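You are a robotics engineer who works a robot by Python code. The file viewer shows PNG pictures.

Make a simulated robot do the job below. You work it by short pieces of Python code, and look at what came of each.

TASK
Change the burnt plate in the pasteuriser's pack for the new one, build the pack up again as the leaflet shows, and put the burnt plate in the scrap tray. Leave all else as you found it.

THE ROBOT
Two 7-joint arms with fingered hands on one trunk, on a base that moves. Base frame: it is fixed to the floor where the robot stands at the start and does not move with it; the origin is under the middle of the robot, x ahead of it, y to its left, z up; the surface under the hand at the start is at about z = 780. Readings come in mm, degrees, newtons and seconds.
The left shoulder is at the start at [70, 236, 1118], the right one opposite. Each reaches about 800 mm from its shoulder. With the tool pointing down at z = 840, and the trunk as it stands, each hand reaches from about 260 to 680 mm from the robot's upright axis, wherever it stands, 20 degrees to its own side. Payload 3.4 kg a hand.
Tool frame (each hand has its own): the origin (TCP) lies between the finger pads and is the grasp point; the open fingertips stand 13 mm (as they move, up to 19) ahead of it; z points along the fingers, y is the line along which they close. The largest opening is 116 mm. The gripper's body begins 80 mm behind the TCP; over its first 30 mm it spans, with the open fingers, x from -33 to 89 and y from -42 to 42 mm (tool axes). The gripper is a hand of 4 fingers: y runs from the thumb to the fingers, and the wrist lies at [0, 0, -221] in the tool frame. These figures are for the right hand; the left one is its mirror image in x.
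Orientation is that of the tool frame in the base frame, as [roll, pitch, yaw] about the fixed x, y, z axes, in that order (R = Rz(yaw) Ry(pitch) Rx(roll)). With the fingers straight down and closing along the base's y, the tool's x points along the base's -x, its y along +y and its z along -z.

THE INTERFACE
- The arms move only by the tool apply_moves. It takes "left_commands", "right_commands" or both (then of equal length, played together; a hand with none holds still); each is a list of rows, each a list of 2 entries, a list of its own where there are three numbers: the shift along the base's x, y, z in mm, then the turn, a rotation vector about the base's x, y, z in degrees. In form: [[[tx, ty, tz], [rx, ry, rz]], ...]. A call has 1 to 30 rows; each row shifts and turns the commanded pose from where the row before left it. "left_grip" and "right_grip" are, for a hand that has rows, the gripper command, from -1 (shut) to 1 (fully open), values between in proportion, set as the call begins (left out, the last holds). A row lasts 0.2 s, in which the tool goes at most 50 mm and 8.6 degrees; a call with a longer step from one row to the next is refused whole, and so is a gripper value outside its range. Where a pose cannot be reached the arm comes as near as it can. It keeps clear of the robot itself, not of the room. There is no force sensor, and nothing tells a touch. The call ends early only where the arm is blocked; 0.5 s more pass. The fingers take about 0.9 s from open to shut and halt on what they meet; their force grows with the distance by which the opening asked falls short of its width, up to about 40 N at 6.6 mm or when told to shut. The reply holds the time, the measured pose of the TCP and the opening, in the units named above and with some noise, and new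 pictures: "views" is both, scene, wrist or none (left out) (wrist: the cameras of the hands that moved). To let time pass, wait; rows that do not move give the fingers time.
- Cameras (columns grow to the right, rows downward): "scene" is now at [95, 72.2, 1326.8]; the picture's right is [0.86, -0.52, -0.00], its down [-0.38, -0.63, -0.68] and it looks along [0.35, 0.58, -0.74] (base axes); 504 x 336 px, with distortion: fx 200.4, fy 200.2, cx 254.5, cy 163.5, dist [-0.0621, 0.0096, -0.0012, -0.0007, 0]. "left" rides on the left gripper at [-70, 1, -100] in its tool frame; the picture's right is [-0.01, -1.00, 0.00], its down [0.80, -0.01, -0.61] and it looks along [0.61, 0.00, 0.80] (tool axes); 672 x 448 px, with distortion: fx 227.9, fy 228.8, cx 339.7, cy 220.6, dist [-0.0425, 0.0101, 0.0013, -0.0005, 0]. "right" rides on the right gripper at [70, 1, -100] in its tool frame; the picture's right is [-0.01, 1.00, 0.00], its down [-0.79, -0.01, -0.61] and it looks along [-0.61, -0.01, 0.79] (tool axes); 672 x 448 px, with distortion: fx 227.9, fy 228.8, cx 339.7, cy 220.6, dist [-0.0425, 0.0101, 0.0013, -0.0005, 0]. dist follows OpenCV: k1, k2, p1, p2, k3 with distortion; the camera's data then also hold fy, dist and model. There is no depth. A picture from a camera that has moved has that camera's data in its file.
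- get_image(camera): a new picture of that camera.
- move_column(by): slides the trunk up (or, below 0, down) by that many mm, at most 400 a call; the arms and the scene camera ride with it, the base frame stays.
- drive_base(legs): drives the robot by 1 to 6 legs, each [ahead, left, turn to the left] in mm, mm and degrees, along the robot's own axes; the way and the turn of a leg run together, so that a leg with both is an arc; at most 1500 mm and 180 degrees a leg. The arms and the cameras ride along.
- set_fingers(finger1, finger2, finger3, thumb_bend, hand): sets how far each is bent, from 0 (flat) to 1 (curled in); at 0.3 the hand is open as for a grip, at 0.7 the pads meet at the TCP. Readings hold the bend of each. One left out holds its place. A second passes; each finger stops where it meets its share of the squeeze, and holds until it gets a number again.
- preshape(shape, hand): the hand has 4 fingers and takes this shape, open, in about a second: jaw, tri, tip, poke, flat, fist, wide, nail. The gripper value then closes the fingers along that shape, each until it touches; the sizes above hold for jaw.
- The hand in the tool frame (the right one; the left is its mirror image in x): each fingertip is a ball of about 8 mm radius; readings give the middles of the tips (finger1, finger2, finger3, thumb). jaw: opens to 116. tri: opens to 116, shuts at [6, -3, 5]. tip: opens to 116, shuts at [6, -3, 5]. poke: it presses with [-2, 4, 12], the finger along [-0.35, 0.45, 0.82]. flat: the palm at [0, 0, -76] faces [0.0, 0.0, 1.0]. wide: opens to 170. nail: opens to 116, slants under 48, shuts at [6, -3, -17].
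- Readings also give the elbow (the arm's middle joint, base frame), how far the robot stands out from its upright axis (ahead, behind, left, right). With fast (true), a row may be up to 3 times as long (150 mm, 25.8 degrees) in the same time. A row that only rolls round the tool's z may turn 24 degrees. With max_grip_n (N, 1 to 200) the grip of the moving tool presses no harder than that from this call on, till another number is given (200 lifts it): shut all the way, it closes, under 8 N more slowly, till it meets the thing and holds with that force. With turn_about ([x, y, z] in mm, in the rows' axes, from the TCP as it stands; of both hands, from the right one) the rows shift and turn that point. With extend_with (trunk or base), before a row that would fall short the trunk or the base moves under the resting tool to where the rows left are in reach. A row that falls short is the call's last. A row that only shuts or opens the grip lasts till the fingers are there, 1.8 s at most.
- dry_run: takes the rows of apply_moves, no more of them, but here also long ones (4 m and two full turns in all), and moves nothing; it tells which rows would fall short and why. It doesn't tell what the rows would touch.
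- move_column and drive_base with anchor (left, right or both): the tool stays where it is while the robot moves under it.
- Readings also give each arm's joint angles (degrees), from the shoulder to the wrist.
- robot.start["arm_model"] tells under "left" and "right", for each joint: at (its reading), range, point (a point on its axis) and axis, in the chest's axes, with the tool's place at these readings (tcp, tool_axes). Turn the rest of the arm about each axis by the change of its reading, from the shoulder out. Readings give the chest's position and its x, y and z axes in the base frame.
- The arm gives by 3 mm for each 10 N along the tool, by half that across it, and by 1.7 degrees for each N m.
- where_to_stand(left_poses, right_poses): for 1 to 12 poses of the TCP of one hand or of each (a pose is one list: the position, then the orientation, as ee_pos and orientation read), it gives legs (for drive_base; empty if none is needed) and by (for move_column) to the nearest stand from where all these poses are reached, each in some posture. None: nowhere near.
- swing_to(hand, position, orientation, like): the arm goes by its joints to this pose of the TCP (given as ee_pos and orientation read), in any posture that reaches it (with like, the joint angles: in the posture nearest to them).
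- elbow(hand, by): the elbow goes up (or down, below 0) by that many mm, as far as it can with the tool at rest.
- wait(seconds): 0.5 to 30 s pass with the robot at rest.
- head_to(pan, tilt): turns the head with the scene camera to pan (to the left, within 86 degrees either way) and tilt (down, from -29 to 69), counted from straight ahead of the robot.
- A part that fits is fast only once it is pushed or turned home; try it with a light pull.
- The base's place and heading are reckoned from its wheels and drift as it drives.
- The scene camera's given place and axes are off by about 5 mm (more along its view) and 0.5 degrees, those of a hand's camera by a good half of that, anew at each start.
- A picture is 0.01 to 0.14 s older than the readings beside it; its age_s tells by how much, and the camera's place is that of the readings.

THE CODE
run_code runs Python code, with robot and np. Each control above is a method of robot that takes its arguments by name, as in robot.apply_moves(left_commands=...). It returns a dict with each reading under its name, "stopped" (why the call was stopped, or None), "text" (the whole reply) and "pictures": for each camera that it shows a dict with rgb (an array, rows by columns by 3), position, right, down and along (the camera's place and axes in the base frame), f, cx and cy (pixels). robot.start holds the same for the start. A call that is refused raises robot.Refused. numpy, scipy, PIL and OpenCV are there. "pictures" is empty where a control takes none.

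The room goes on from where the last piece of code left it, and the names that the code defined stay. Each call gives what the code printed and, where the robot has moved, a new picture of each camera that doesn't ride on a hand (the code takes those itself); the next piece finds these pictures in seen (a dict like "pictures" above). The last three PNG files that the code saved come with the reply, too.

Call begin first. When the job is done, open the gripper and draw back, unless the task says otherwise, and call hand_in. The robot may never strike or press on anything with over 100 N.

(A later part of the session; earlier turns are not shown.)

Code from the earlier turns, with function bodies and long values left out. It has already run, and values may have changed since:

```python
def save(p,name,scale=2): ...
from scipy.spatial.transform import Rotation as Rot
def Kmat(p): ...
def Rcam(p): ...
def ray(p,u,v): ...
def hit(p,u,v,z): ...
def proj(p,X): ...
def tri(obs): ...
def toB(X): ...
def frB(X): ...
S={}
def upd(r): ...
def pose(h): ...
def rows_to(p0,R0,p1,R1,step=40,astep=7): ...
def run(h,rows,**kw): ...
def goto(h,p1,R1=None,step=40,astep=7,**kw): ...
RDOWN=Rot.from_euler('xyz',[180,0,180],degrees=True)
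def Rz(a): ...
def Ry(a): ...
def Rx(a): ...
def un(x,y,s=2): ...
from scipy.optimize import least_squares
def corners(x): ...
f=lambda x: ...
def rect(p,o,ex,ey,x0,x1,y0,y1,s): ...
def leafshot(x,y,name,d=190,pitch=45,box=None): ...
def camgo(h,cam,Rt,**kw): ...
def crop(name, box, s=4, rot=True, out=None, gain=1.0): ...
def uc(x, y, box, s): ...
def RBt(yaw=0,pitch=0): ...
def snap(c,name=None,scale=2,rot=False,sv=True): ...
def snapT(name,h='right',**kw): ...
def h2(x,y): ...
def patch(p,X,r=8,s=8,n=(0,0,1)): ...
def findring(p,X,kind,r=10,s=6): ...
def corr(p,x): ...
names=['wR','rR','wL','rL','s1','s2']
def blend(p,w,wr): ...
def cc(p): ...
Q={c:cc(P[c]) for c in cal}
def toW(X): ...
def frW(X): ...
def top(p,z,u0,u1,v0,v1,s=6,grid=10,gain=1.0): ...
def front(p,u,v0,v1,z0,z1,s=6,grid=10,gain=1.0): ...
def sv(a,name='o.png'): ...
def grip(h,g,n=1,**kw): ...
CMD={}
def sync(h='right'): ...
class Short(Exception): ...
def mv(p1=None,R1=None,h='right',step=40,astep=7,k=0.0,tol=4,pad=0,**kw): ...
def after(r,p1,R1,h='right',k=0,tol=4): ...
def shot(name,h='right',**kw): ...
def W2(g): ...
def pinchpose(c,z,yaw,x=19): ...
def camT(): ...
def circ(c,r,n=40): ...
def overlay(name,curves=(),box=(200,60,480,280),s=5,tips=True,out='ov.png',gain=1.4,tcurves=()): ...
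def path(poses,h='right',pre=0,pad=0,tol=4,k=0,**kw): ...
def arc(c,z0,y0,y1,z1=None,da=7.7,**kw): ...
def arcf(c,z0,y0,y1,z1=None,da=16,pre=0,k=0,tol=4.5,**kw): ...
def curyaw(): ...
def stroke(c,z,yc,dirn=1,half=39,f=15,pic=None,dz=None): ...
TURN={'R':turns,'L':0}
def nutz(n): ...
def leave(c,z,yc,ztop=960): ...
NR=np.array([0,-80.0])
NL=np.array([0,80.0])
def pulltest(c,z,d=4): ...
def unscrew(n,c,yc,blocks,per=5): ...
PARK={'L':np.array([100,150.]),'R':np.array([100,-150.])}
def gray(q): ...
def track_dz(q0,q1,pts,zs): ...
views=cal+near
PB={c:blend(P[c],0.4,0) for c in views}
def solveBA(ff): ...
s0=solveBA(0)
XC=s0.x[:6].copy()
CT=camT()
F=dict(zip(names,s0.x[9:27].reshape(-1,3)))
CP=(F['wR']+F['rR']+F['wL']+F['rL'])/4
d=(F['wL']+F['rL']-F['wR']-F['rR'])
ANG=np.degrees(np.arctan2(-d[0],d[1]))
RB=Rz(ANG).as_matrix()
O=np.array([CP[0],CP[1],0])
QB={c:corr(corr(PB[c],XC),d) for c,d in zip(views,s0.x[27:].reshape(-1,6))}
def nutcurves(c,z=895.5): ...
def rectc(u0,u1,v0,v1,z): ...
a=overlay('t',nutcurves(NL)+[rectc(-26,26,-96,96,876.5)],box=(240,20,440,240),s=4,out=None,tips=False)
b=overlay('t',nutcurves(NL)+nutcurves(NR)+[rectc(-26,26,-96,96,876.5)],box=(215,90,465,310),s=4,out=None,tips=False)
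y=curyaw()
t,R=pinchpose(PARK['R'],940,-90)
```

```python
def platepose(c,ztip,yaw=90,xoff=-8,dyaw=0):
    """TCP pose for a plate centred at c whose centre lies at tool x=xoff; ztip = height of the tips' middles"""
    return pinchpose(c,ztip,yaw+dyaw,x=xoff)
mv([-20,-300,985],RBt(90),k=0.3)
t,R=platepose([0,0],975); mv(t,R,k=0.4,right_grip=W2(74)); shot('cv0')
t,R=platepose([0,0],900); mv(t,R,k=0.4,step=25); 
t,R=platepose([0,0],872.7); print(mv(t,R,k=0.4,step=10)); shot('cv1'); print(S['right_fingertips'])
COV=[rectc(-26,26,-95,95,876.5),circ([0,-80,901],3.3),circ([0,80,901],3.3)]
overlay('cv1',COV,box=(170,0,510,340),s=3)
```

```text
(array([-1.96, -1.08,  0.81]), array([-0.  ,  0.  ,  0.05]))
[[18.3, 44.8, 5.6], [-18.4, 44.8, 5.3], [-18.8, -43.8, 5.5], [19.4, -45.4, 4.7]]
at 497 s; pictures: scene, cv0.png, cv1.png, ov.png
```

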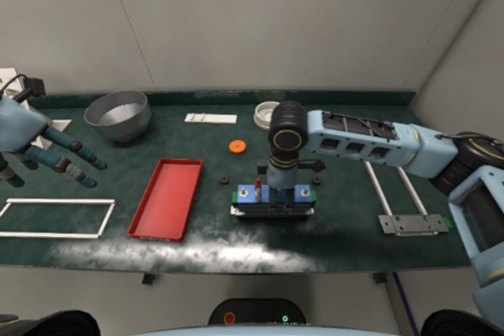

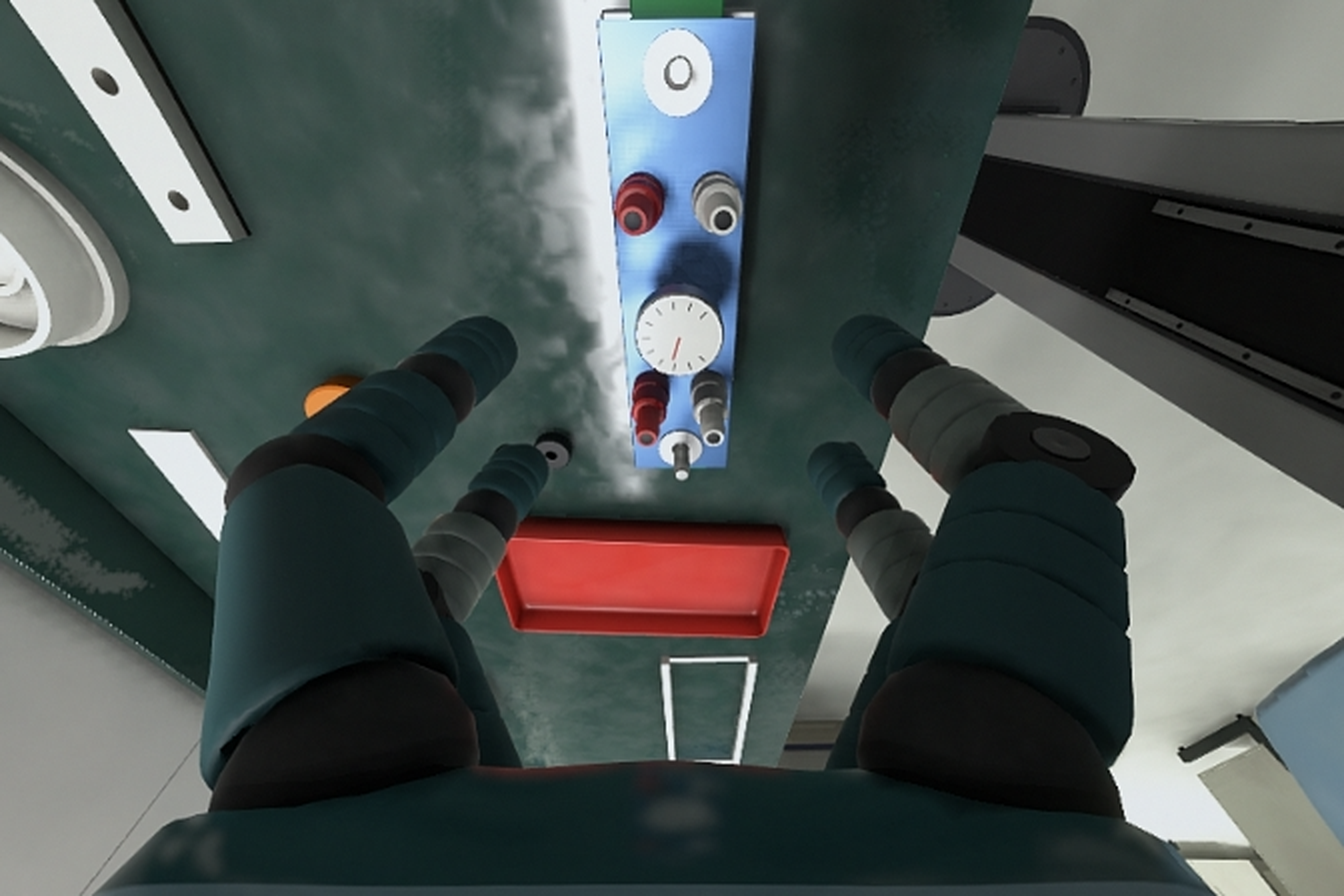

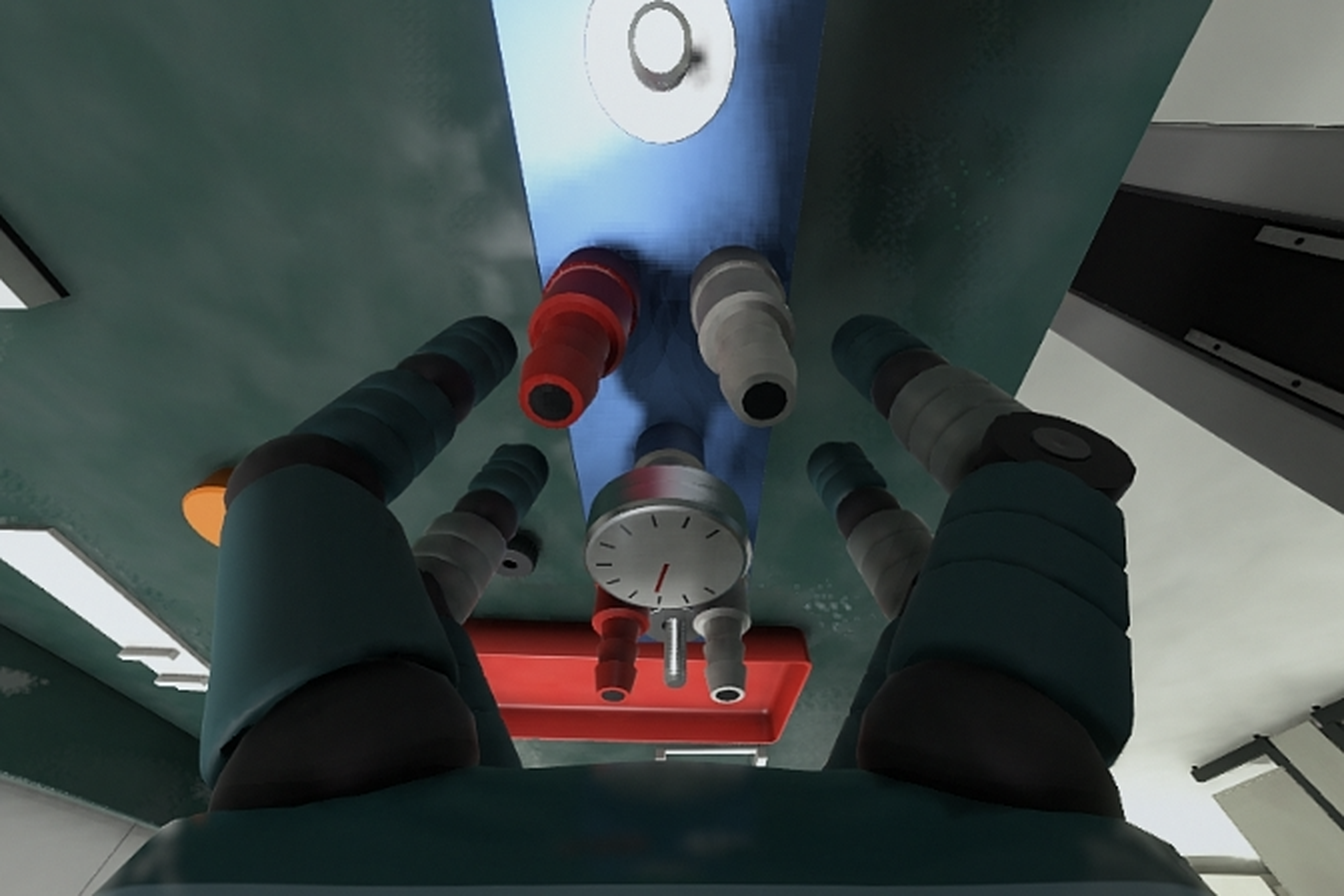

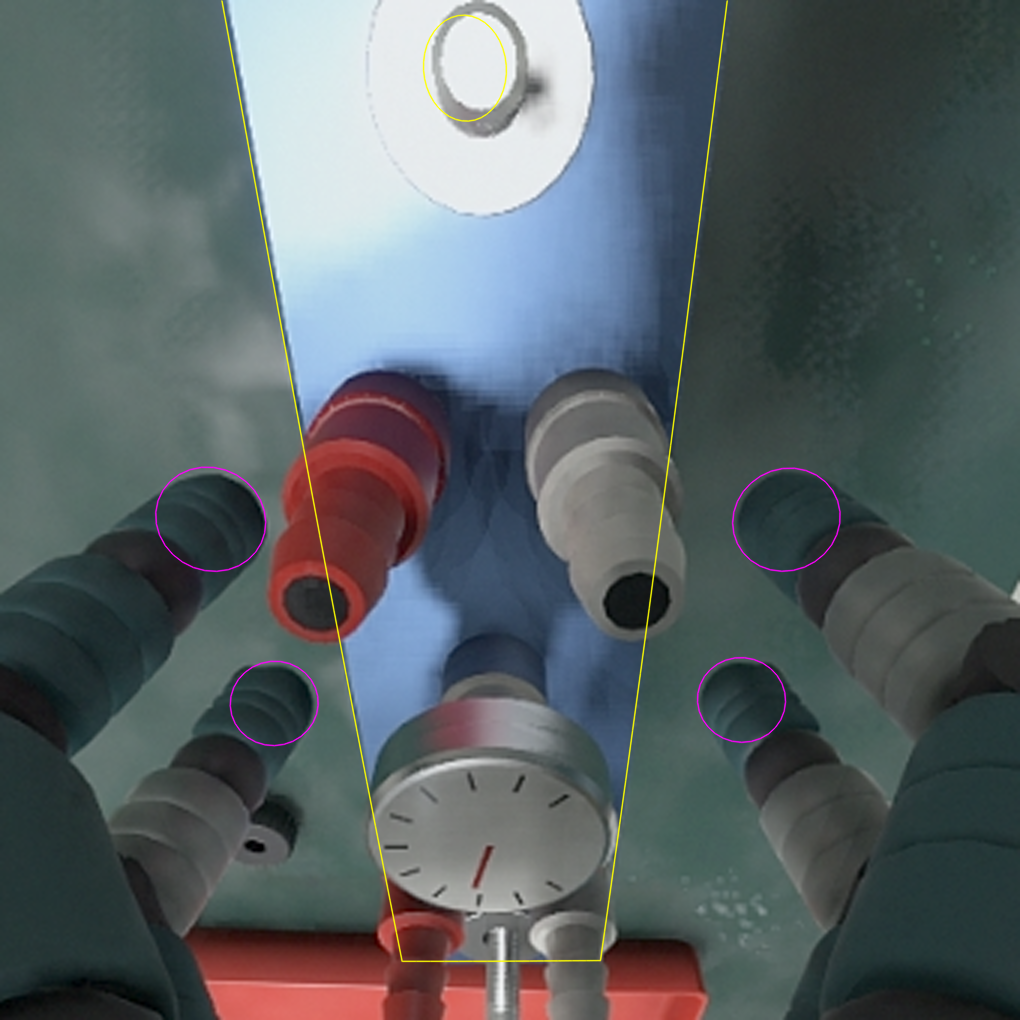

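```python
CTR=Rot.from_matrix(Rcam(CT))
def camfrom(tcp,R):
    q=dict(CT); q['position']=tcp+R.apply(CT['position']); q['right'],q['down'],q['along']=(R*CTR).as_matrix().T; return q
def tcpfrom(q):
    R=Rot.from_matrix(Rcam(q))*CTR.inv(); return q['position']-R.apply(CT['position']),R
def locate(q,feats,sig=(1.5,1.5,1.5,0.1,0.1,0.3)):
    t0,R0=tcpfrom(q); X=np.array([f[0] for f in feats]); U=np.array([f[1] for f in feats])
    def f(x):
        c=camfrom(t0+x[:3],Rot.from_rotvec(x[3:],degrees=True)*R0)
        return np.r_[((proj(c,X)-U)/0.25).ravel(),x/np.array(sig)]
    s=least_squares(f,np.zeros(6)); x=s.x
    t,R=t0+x[:3],Rot.from_rotvec(x[3:],degrees=True)*R0
    q2=camfrom(t,R); q2['rgb']=q['rgb']
    return t,R,q2,np.abs(s.fun[:-6]).max()*0.25
def nozfeats(q,dz=0,c=(0,0)):
    out=[]
    for n,(u,v) in dict(wR=(-14,-42),rR=(14,-42),wL=(-14,42),rL=(14,42)).items():
        X=frW([u+c[0],v+c[1],920.3+dz]); uv,sc=findring(q,X,n[0],r=9)
        if sc>0.75: out.append((X,uv))
    return out
def show(t,R,yaw=90): return np.round(toW(t),2).tolist(),np.round(RB.T@(R*RBt(yaw).inv()).as_rotvec(degrees=True),2).tolist()
tt,RT=platepose([0,0],872.7); print('target',tt)
for i in range(2):
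    q=shot('cv1',sv=False); ft=nozfeats(q); t,R,q2,e=locate(q,ft); print(len(ft),show(t,R),e,'reading',show(*sync()))
    CMD['right']=(t,R); mv(tt,RT)
q=shot('cv1',sv=False); ft=nozfeats(q); t,R,q2,e=locate(q,ft); print(len(ft),show(t,R),e,'reading',show(*sync()))
Q['cv1']=q2; overlay('cv1',COV,box=(170,0,510,360),s=3)
```

```text
target [  0.   -8.  877.3]
4 ([-1.56, -8.5, 877.51], [0.02, -0.04, -0.05]) 0.08050007846043172 reading ([-1.96, -9.08, 878.11], [0.01, -0.03, -0.01])
4 ([0.52, -7.74, 876.88], [-0.01, -0.07, -0.02]) 0.08729106752002735 reading ([0.39, -7.7, 877.84], [0.04, -0.05, 0.01])
4 ([0.72, -7.69, 876.86], [0.02, -0.1, -0.02]) 0.005365138299964656 reading ([0.47, -7.66, 877.79], [0.05, -0.1, 0.01])
at 498 s; pictures: scene, ov.png
```

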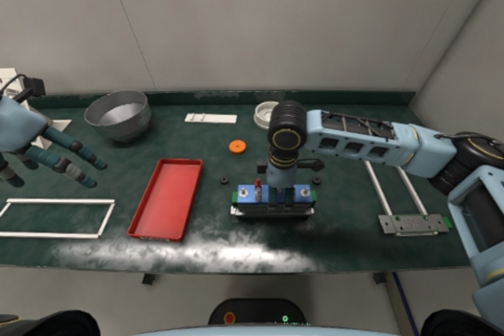

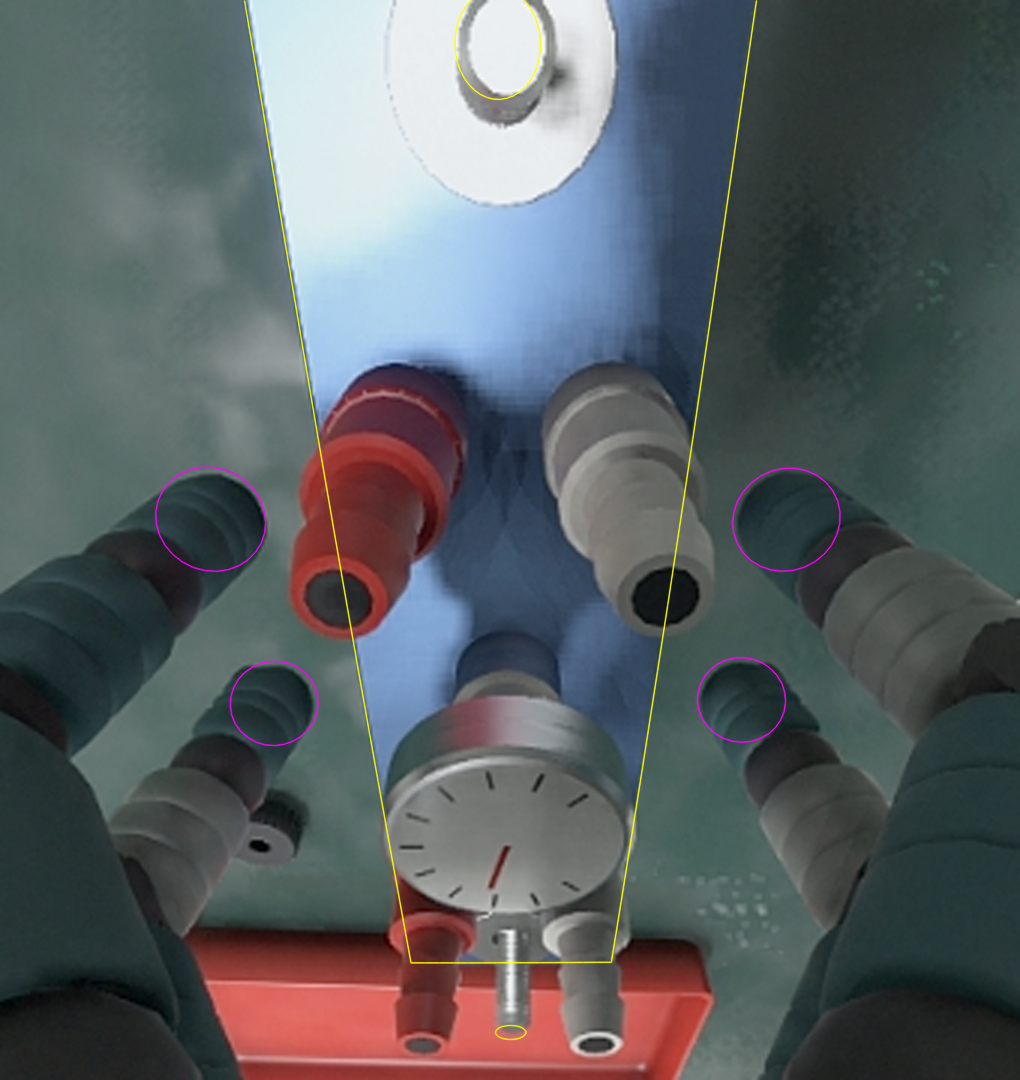

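```python
mv(tt+[-0.5,0,0.3],RT); CMD['right']=(frW(tt),RT)
grip('right',-1,max_grip_n=30); print(S['right_grip_width'],S['right_fingertips'])
q=shot('cv2',sv=False); ft=nozfeats(q); t,R,q2,e=locate(q,ft); print(len(ft),show(t,R),e,'reading',show(*sync()))
mv(tt+[0,0,5],RT,step=1.7,tol=7)
q=shot('cv3'); print(S['right_grip_width'],S['right_fingertips'],show(*sync()))
sv(np.hstack([overlay(n,box=(220,0,460,360),s=3,out=None,tips=False) for n in('cv2','cv3')]))
```

```text
45.2 [[18.5, 32.4, 5.2], [-19.0, 32.7, 5.5], [-18.8, -29.4, 4.3], [19.0, -28.6, 3.9]]
4 ([1.64, -7.69, 876.03], [0.05, 0.04, 0.07]) 0.19499615954089222 reading ([0.39, -7.76, 876.33], [0.04, 0.01, 0.06])
45.2 [[18.5, 32.4, 5.2], [-19.0, 32.7, 5.5], [-18.9, -28.8, 3.9], [19.0, -28.6, 3.9]] ([0.46, -7.55, 881.21], [0.03, -0.07, 0.06])
at 501 s; pictures: scene, cv3.png, o.png
```

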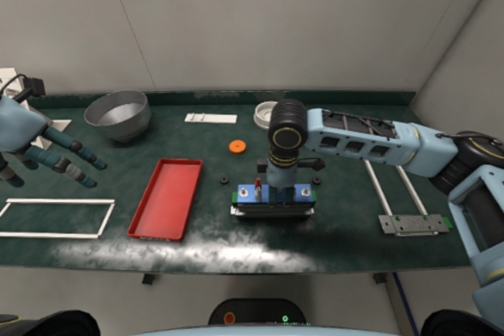

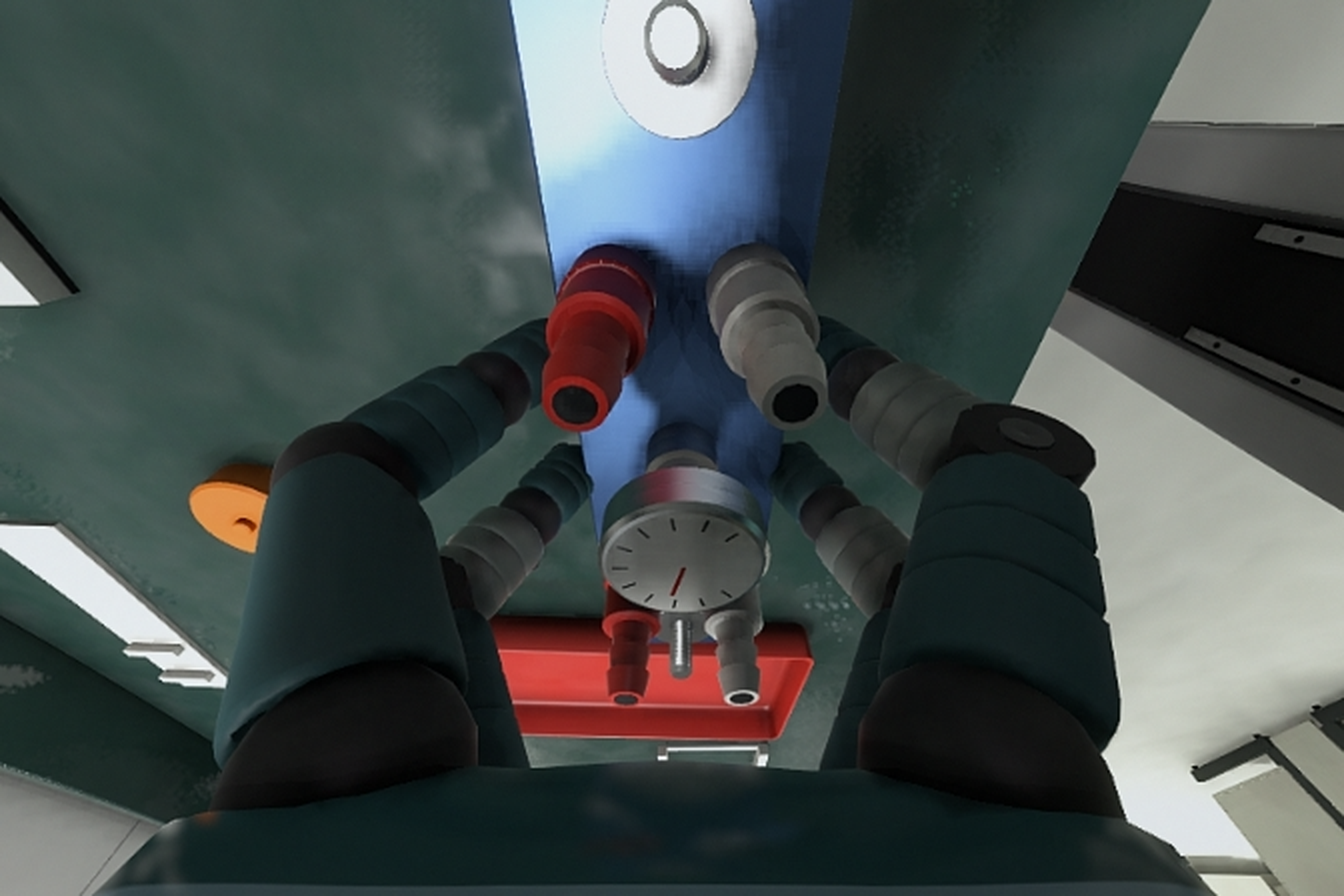

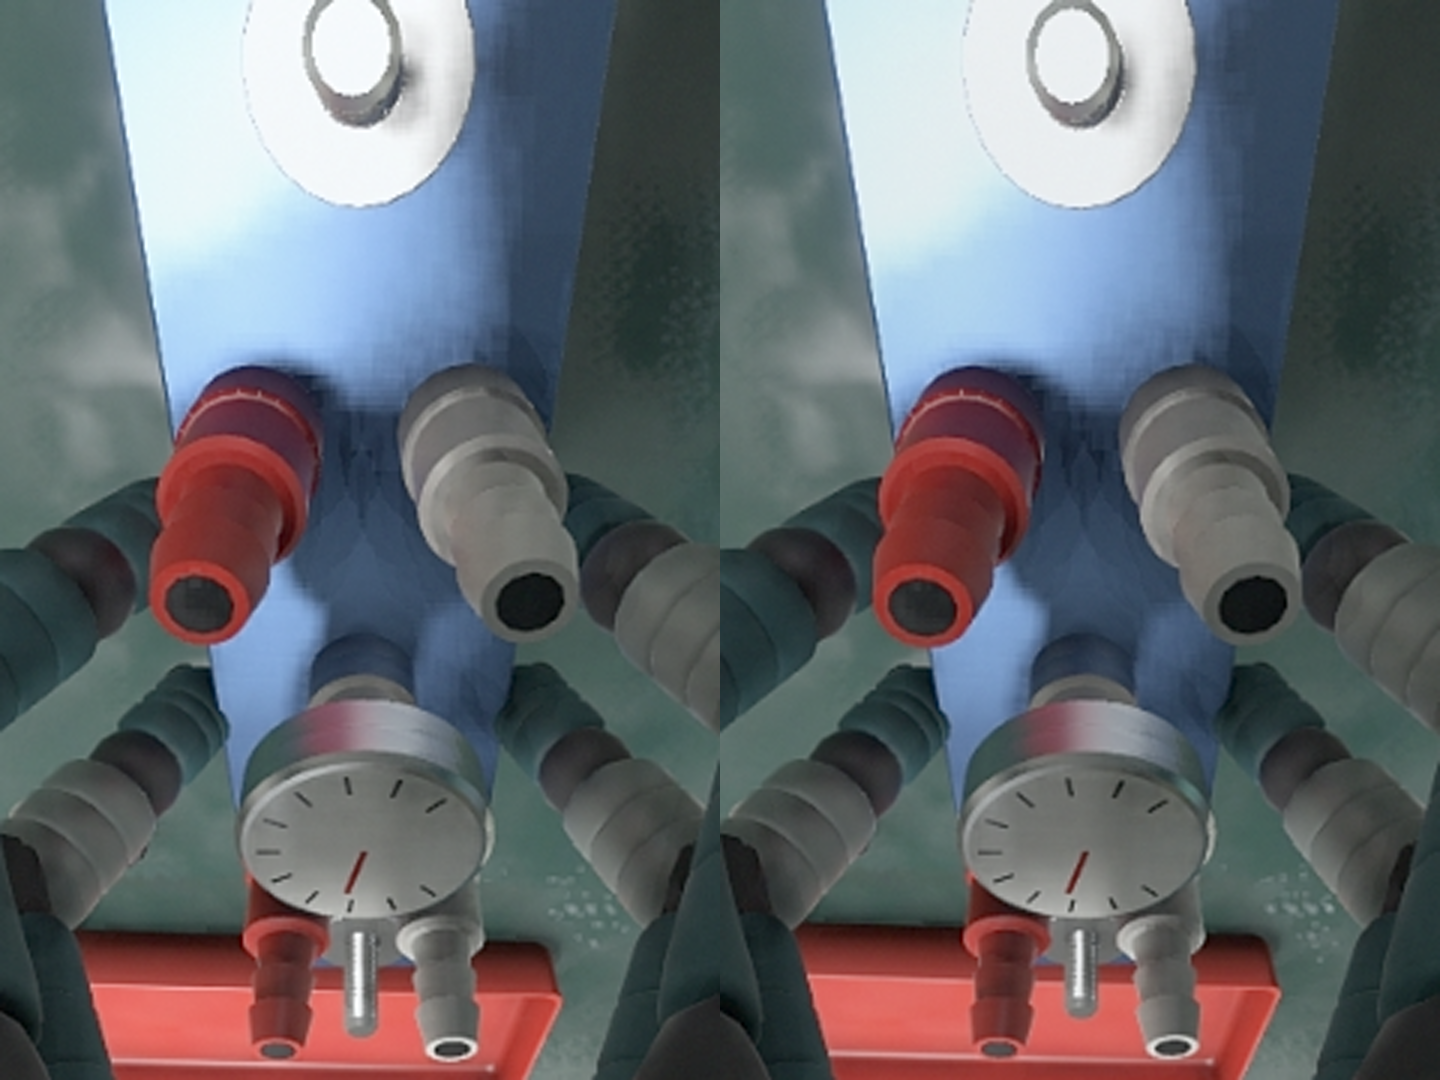

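```python
CMD['left']=pose('left'); print(toW(CMD['left'][0]),S['left_joint angles'])
def leftcam(cam,look,off=0):
    """left tool pose that puts its camera at cam (pack frame) with the target `off` degrees towards the fingertips' side"""
    d=np.array(look,float)-cam; az=np.degrees(np.arctan2(d[1],d[0])); el=np.degrees(np.arctan2(-d[2],np.hypot(d[0],d[1])))
    pitch=52.6-el+off
    R=Rz(ANG+az)*Ry(-pitch)*Rz(180)*RDOWN
    return np.array(cam)-RB.T@R.apply([-70,1,-100]),R
tl,Rl=leftcam(np.array([-120,230,930.]),[0,50,870]); print(tl,Rl.as_euler('xyz',degrees=True))
w=robot.where_to_stand(left_poses=[list(frW(tl))+list(Rl.as_euler('xyz',degrees=True))]); print(w['text'])
p0,R0=CMD['left']
print(robot.dry_run(left_commands=rows_to(p0,R0,frW(tl+[0,60,110]),Rl,astep=8.5)+rows_to(frW(tl+[0,60,110]),Rl,frW(tl),Rl))['text'])
```

```text
[ -77.35  382.86 1070.3 ] [8.9, 98.8, 22.2, 125.4, -63.5, 109.2, -49.0]
[-54.74 133.91 892.46] [-180.    -37.1   -35.36]
legs: []
by: 100.0
left hand would fall short: row 14, 15, 16, 17, 18, 19 (row 14: joint 4 at its end (1 is at the shoulder); short by 13.0 mm and 8.0 degrees; the last pose is in reach with the trunk moved by 100.0 mm; with extend_with the robot looks for a place from which the rows are in reach)
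left fingertips at the last pose, as now bent (base frame): [[250.0, 460.0, 878.0], [274.0, 442.0, 901.0], [350.0, 550.0, 901.0], [326.0, 568.0, 878.0]]
at 501 s; pictures: scene
```

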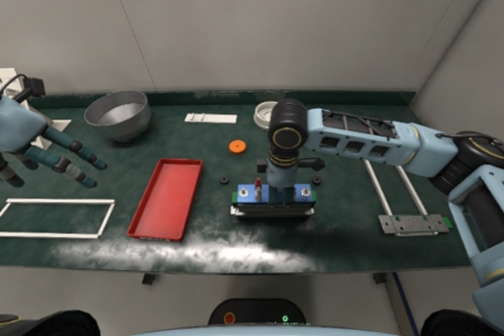

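```python
for cam,off in [([-70,290,930],-10),([-40,290,925],-12),([-100,270,930],-15),([0,300,925],-15),([-120,250,930],-20)]:
    tl,Rl=leftcam(np.array(cam,float),[0,50,870],off)
    tx=robot.dry_run(left_commands=rows_to(p0,R0,frW(tl+[0,60,110]),Rl,astep=8.5)+rows_to(frW(tl+[0,60,110]),Rl,frW(tl),Rl))['text']
    print(cam,off,tl,tx.split('\n')[0][:200])
```

```text
[-70, 290, 930] -10 [-38.3  184.87 876.67] every row is in reach
[-40, 290, 925] -12 [-21.16 183.02 869.31] every row is in reach
[-100, 270, 930] -15 [-55.95 175.51 866.49] every row is in reach
[0, 300, 925] -15 [  1.   194.09 864.31] every row is in reach
[-120, 250, 930] -20 [-68.88 166.74 856.82] left hand would fall short: row 15, 16, 17 (row 15: joint 4 at its end (1 is at the shoulder); short by 9.0 mm and 5.0 degrees; another posture of the arm reaches the last pose; with extend_with the r
at 501 s; pictures: scene
```

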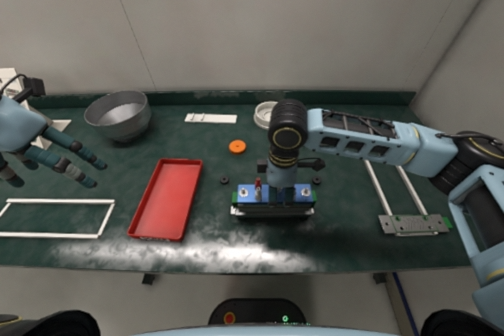

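```python
tl,Rl=leftcam(np.array([-100,265,930.]),[0,50,870],-15); LOBS=(tl,Rl)
print(mv(tl+[0,60,110],Rl,h='left',astep=7)); print(mv(tl,Rl,h='left',step=25))
ql=shot('l0',h='left',rot=True); print(show(*sync()))
crop('l0',(450,200,950,560),s=3,gain=1.3)
```

```text
(array([-1.1 ,  0.17,  2.08]), array([ 0.18,  0.08, -0.1 ]))
time: 507.6
left_ee_pos: [282.3, 540.5, 869.0]
left_orientation: [179.9, -23.2, -44.1]
left_grip_width: 115.8
left_shape: jaw
left_bend: [0.3, 0.3, 0.3, 0.3]
left_fingertips: [[-18.9, 66.0, 5.0], [19.5, 66.4, 4.4], [19.1, -65.1, 5.3], [-18.9, -65.7, 4.7]]
left_joint angles: [-34.2, 136.5, 21.8, 143.4, -89.1, 25.3, 104.2]
left_elbow: [57.3, 764.4, 1272.8]
right_ee_pos: [400.0, 395.9, 881.5]
right_orientation: [-179.9, 0.0, -69.0]
right_grip_width: 45.2
right_shape: jaw
right_bend: [0.53, 0.53, 0.56, 0.54]
right_fingertips: [[18.5, 32.4, 5.2], [-19.0, 32.7, 5.5], [-18.9, -28.8, 3.9], [19.0, -28.
Traceback (most recent call last):
  File "code55", line 3, in <module>
    print(mv(tl+[0,60,110],Rl,h='left',astep=7)); print(mv(tl,Rl,h='left',step=25))
                                                        ~~^^^^^^^^^^^^^^^^^^^^^^^^
  File "code27", line 16, in mv
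    return after(r,p1,R1,h,k,tol)
  File "code27", line 23, in after
    raise Short(f'err {RB.T@e} {ea}')
Short: err [-3.01 -0.46  2.98] [ 0.07  0.21 -0.04]
at 508 s; pictures: scene
```

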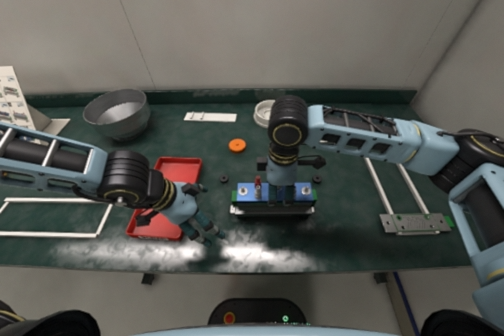

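```python
CMD['left']=pose('left')
ql=shot('l0',h='left',rot=True); print(show(*sync()))
crop('l0',(450,200,950,560),s=3,gain=1.3)
```

```text
([0.45, -7.39, 881.61], [0.03, -0.09, 0.05])
at 508 s; pictures: l0.png, c_l0.png
```

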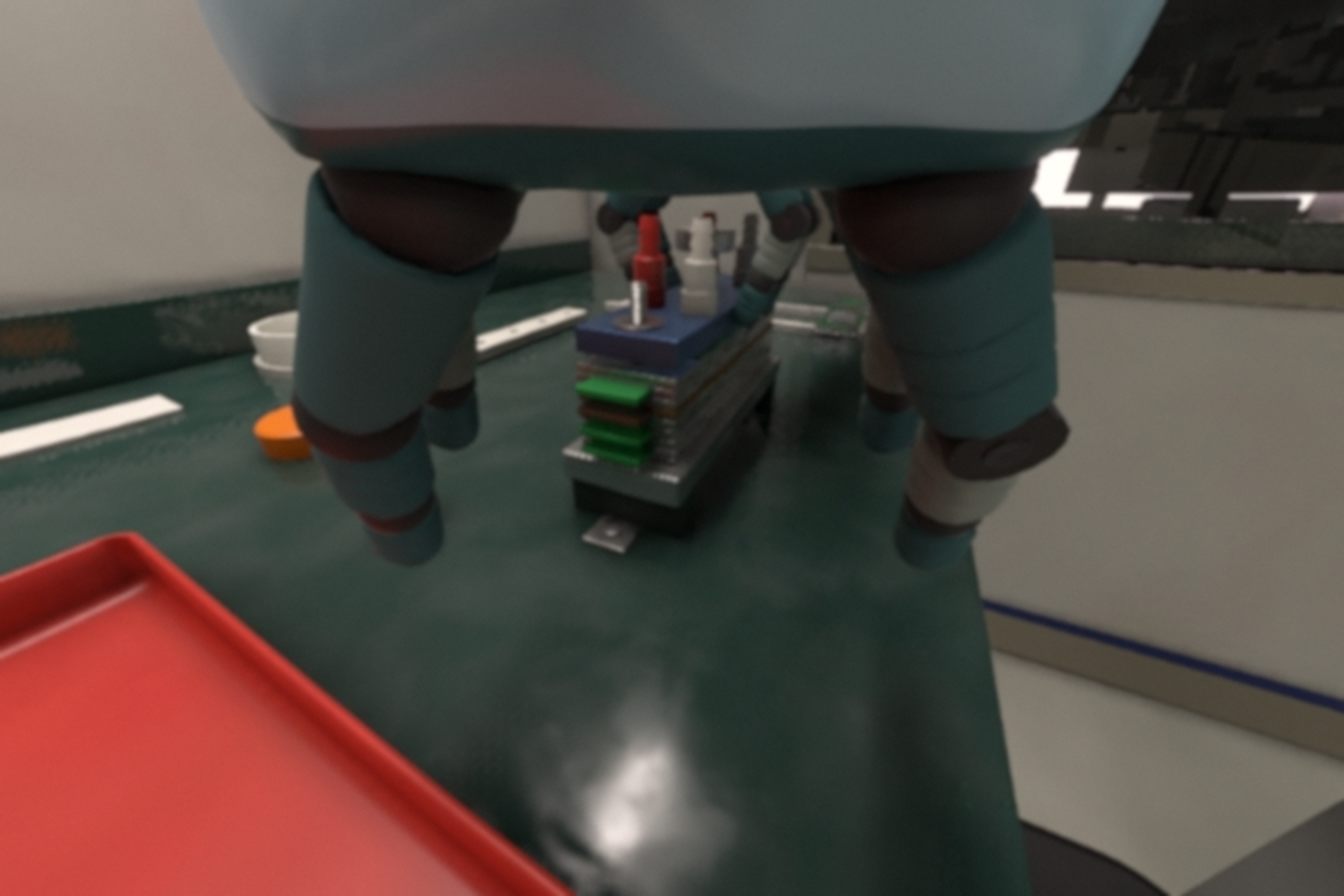

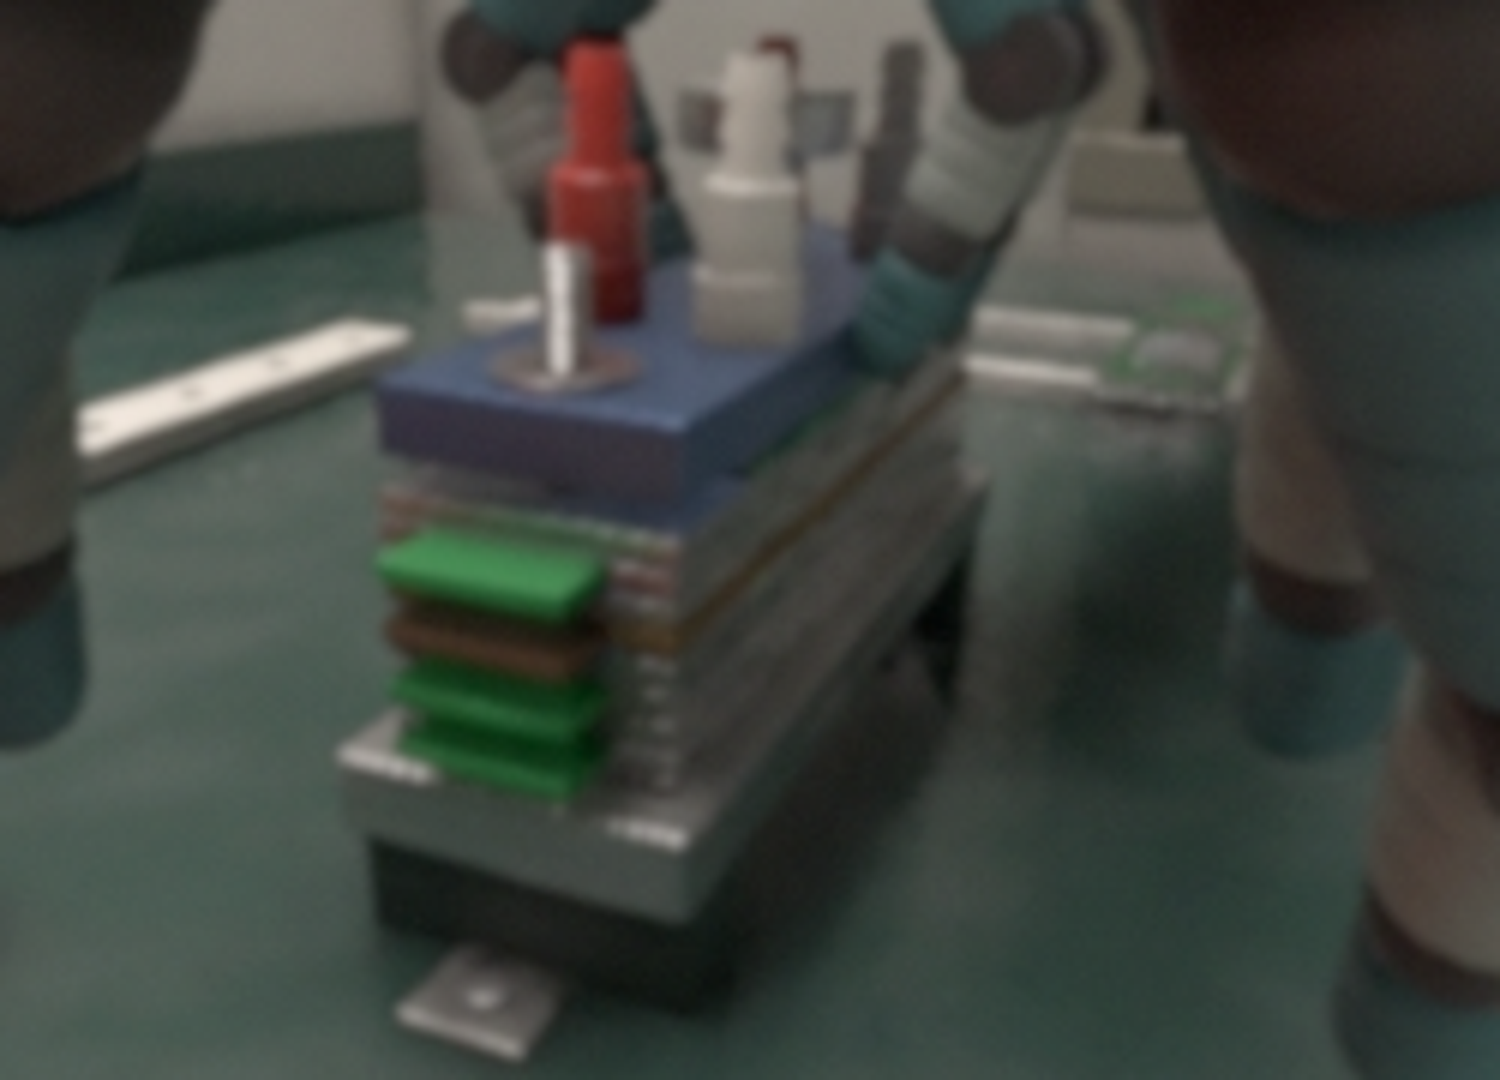

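```python
ims=[];ims2=[]
for dz in(20,30,41):
    print(dz,mv(tt+[0,0,dz],RT,step=2.5,tol=6)); q=shot(f'cvu{dz}',sv=False); print(S['right_grip_width'],S['right_fingertips'],show(*sync()))
    ims.append(overlay(f'cvu{dz}',box=(240,0,440,360),s=3,out=None,tips=False,gain=1.0))
sv(np.hstack(ims)); shot('l1',h='left',sv=False); crop('l1',(450,160,950,560),s=2,gain=1.3)
```

```text
20 (array([ 1.13,  0.47, -1.2 ]), array([ 0.1 , -0.1 ,  0.05]))
45.2 [[18.5, 32.4, 5.2], [-19.0, 32.7, 5.5], [-18.9, -28.8, 3.9], [19.0, -28.6, 3.9]] ([0.22, -8.31, 896.56], [0.03, -0.07, 0.05])
30 (array([ 0.14, -0.43, -1.4 ]), array([-0.  , -0.1 , -0.05]))
45.2 [[18.5, 32.4, 5.2], [-19.0, 32.7, 5.5], [-18.9, -28.8, 3.9], [19.0, -28.6, 3.9]] ([0.7, -8.17, 906.03], [0.04, -0.04, -0.02])
41 (array([1.5 , 0.33, 0.6 ]), array([ 0.1 , -0.  , -0.05]))
45.2 [[18.5, 32.4, 5.2], [-19.0, 32.7, 5.5], [-18.9, -28.8, 3.9], [19.0, -28.6, 3.9]] ([0.65, -8.81, 918.44], [0.08, -0.01, -0.02])
at 512 s; pictures: scene, o.png, c_l1.png
```

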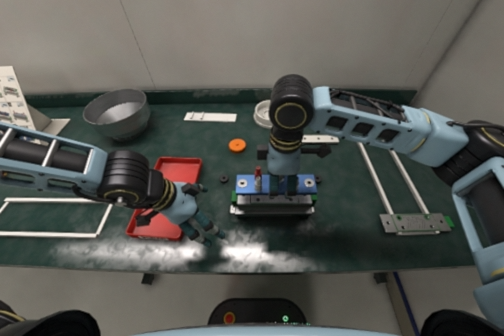

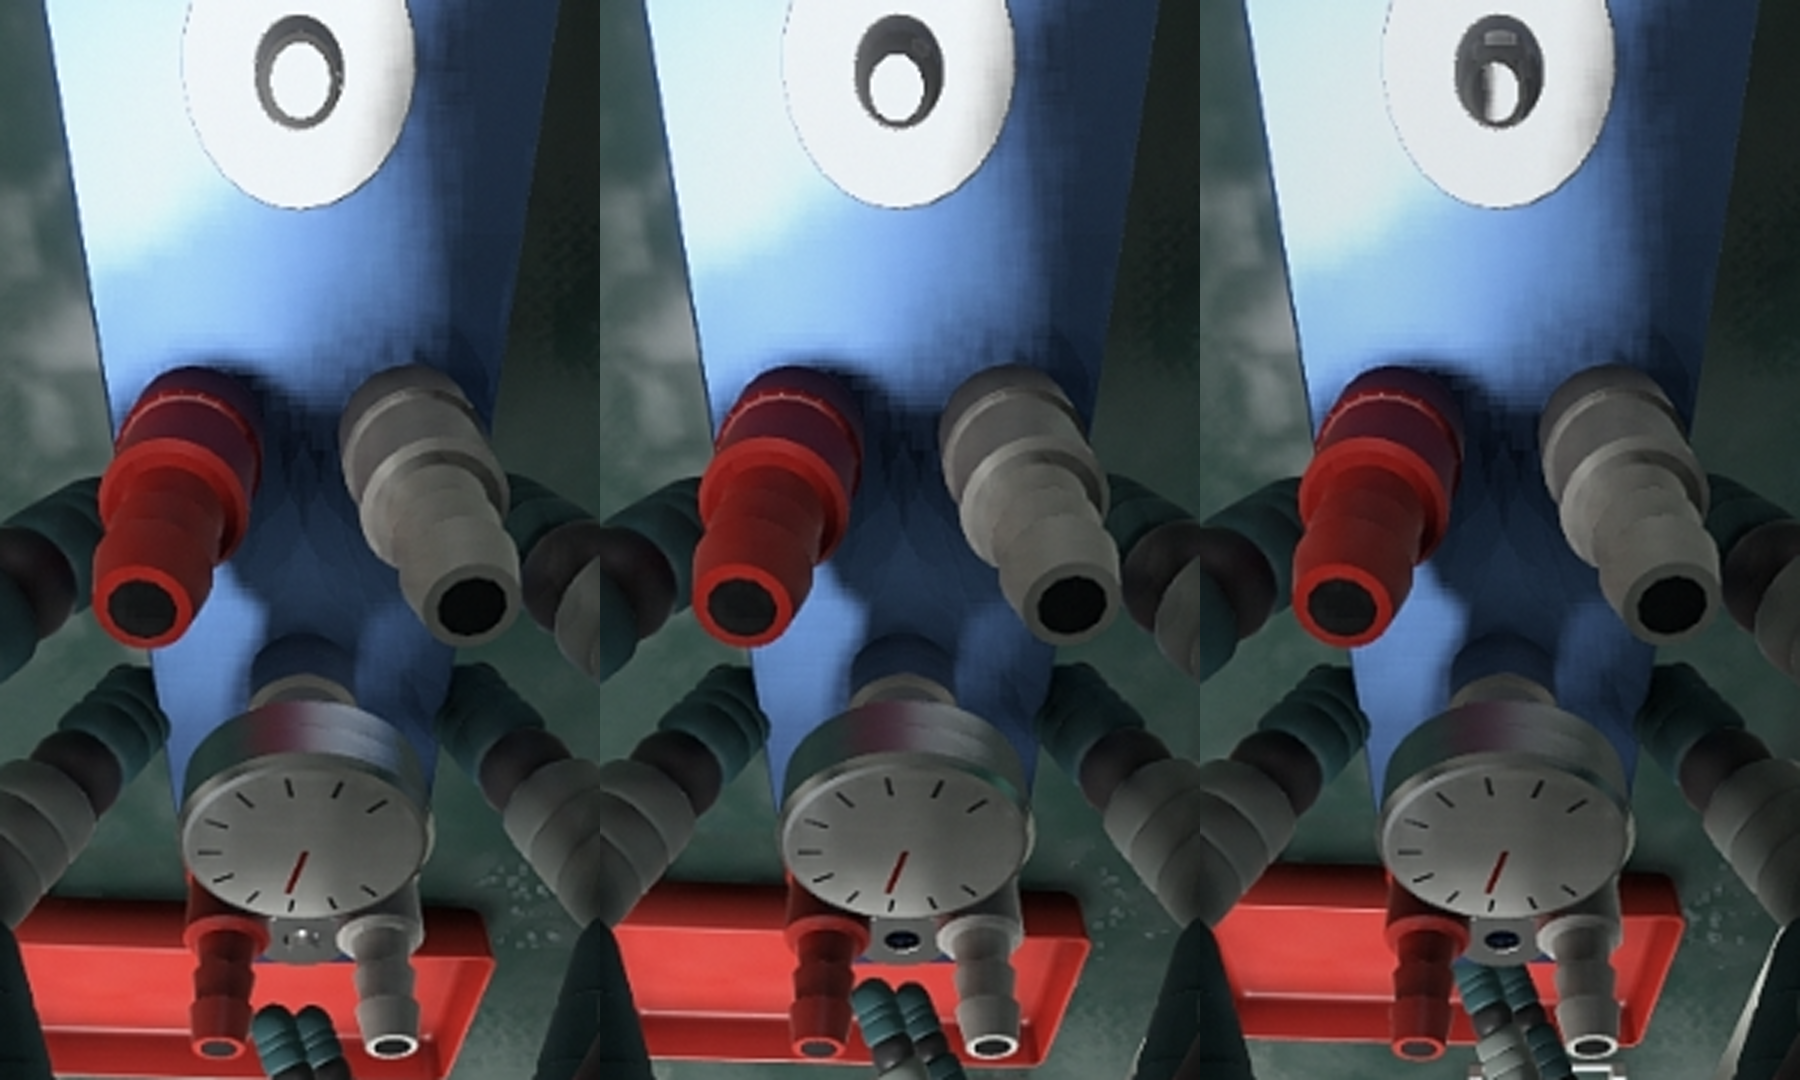

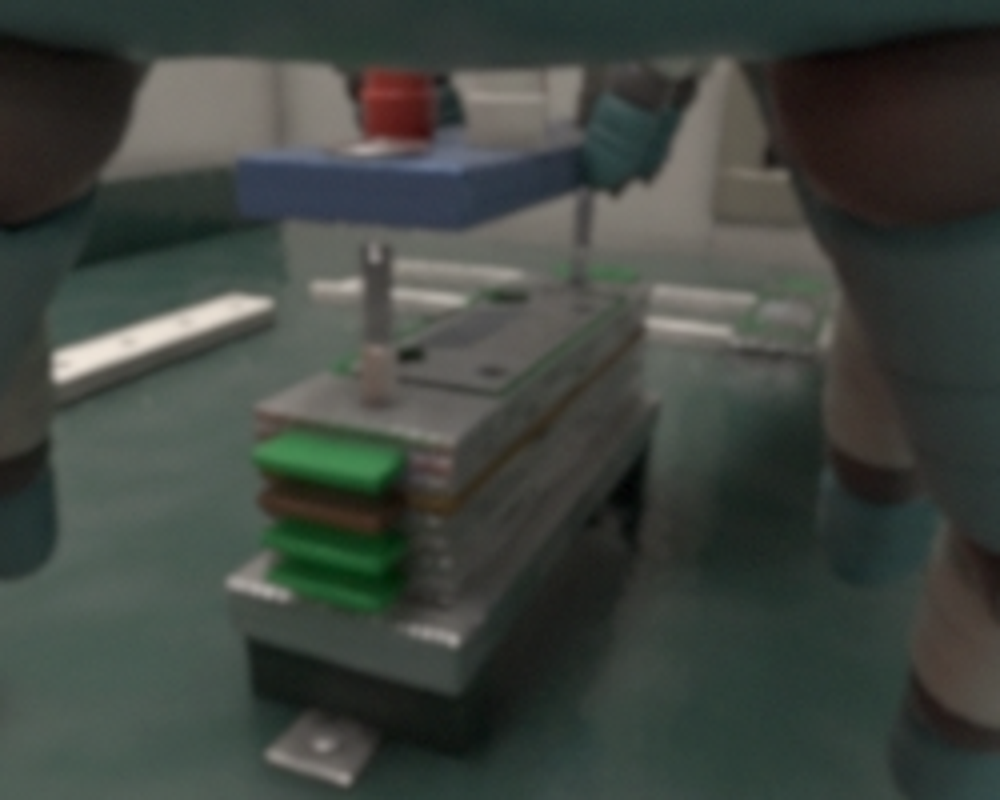

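```python
CPARK=np.array([125,0.])
def smooth(p1,R1=None,vmax=16,amax=4,astep=5,h='right',k=0,tol=5,**kw):
    """straight move with ramped speed"""
    p0,R0=CMD[h]; p1=frW(p1); R1=R0 if R1 is None else R1
    d=p1-p0; rv=(R1*R0.inv()).as_rotvec(degrees=True); L=np.linalg.norm(d); A=np.linalg.norm(rv)
    n=2
    while True:
        w=np.minimum(np.minimum(np.arange(1,n+1),np.arange(n,0,-1))*amax,vmax).astype(float)
        if w.sum()>=L and A*w.max()/w.sum()<=astep: break
        n+=1
    w/=w.sum()
    if n>30: print('long path',n)
    r=run(h,[[list(d*x),list(rv*x)] for x in w],**kw)
    return after(r,p1,R1,h,k,tol)
smooth(tt+[0,0,52],RT)
smooth([CPARK[0],-8,930],RT,k=0.3)
smooth([CPARK[0],-8,803],RT,k=0.5); shot('cvp0',sv=False)
for z in(798,795,793,792,791,790):
    mv([CPARK[0],-8,z],RT,step=2,tol=6); q=shot('cvp1',sv=False); print(z,show(*sync()),S['right_fingertips'][0],S['right_fingertips'][2])
shot('cvp1')
```

```text
798 ([125.36, -7.78, 798.05], [0.08, -0.12, -0.02]) [19.6, 31.8, 3.5] [-19.0, -29.4, 4.7]
795 ([124.43, -7.1, 795.62], [0.04, -0.09, -0.01]) [19.6, 31.8, 3.5] [-19.0, -29.4, 4.7]
793 ([125.26, -7.59, 794.16], [0.12, -0.02, -0.02]) [19.6, 31.8, 3.5] [-19.0, -29.4, 4.7]
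792 ([125.27, -7.48, 794.11], [0.13, -0.01, 0.02]) [19.6, 31.8, 3.5] [-19.0, -29.4, 4.7]
791 ([125.24, -7.36, 794.02], [0.13, -0.0, 0.03]) [19.6, 31.8, 3.5] [-19.0, -29.4, 4.7]
790 ([125.22, -7.36, 793.96], [0.21, -0.0, 0.03]) [19.6, 31.8, 3.5] [-19.0, -29.4, 4.7]
at 525 s; pictures: scene, cvp1.png
```

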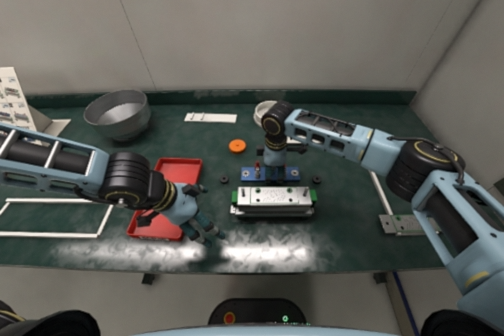

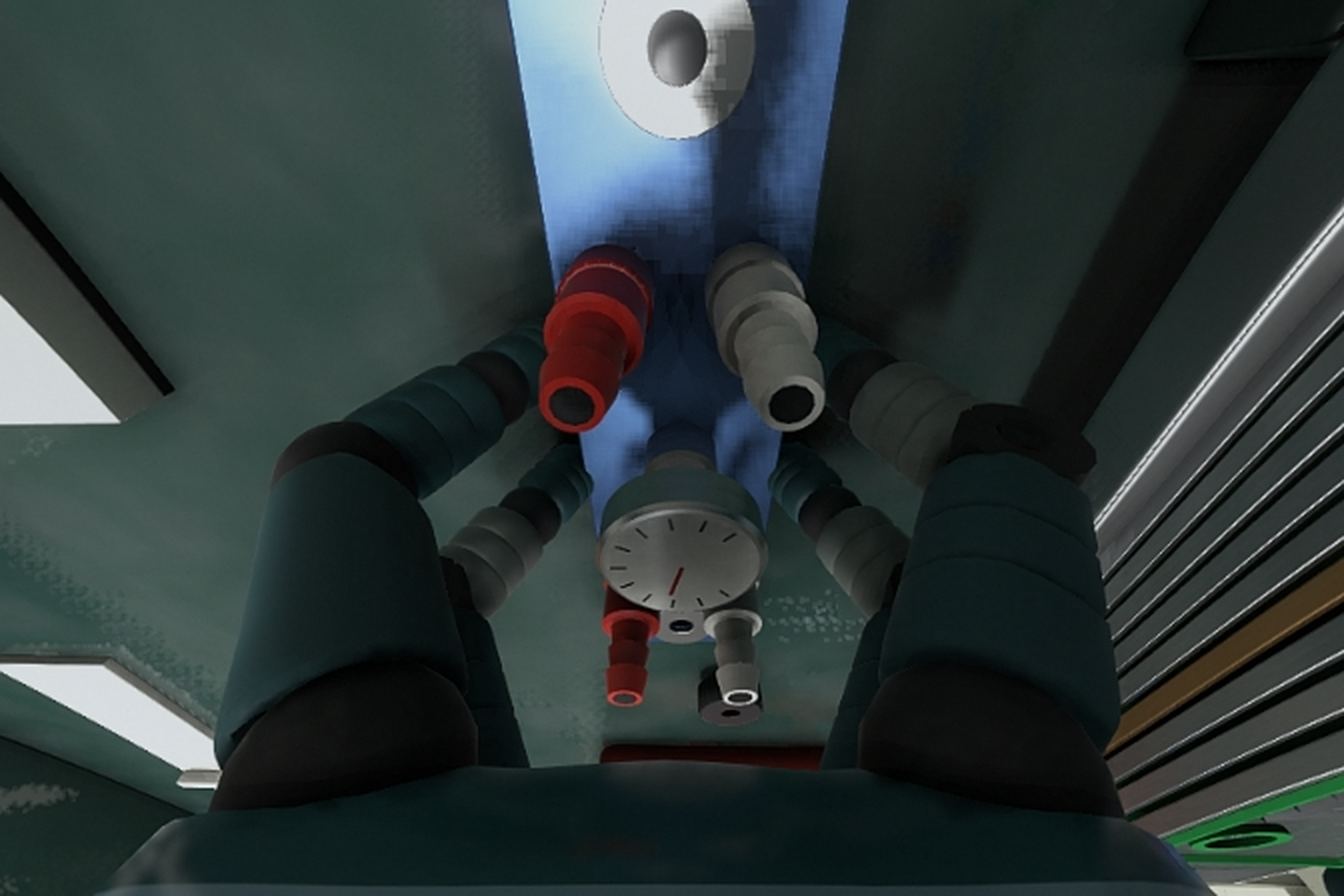

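```python
mv([CPARK[0],-8,793.8],RT,step=4,tol=6); shot('cvp1',sv=False); print(show(*sync()))
grip('right',W2(72)); q=shot('cvp2',sv=False); print(show(*sync()),S['right_fingertips'])
mv([CPARK[0],-8,800],RT,step=3,tol=6,k=0.5);
mv([CPARK[0],-8,880],RT,step=20,k=0.5); shot('cvp3')
mv([CPARK[0],-8,960],RT,k=0.3)
mv([0,-8,960],RT,k=0.5); shot('pk0')
sv(np.hstack([overlay(n,box=(240,0,440,360),s=3,out=None,tips=False,gain=1.2) for n in('cvp1','cvp2')]))
```

```text
([124.1, -7.5, 793.74], [0.05, -0.01, -0.01])
([124.17, -7.96, 794.18], [0.07, -0.07, -0.06]) [[19.0, 45.6, 5.0], [-19.4, 45.5, 4.9], [-18.8, -43.5, 5.2], [19.2, -43.9, 5.3]]
at 532 s; pictures: scene, cvp3.png, pk0.png, o.png
```

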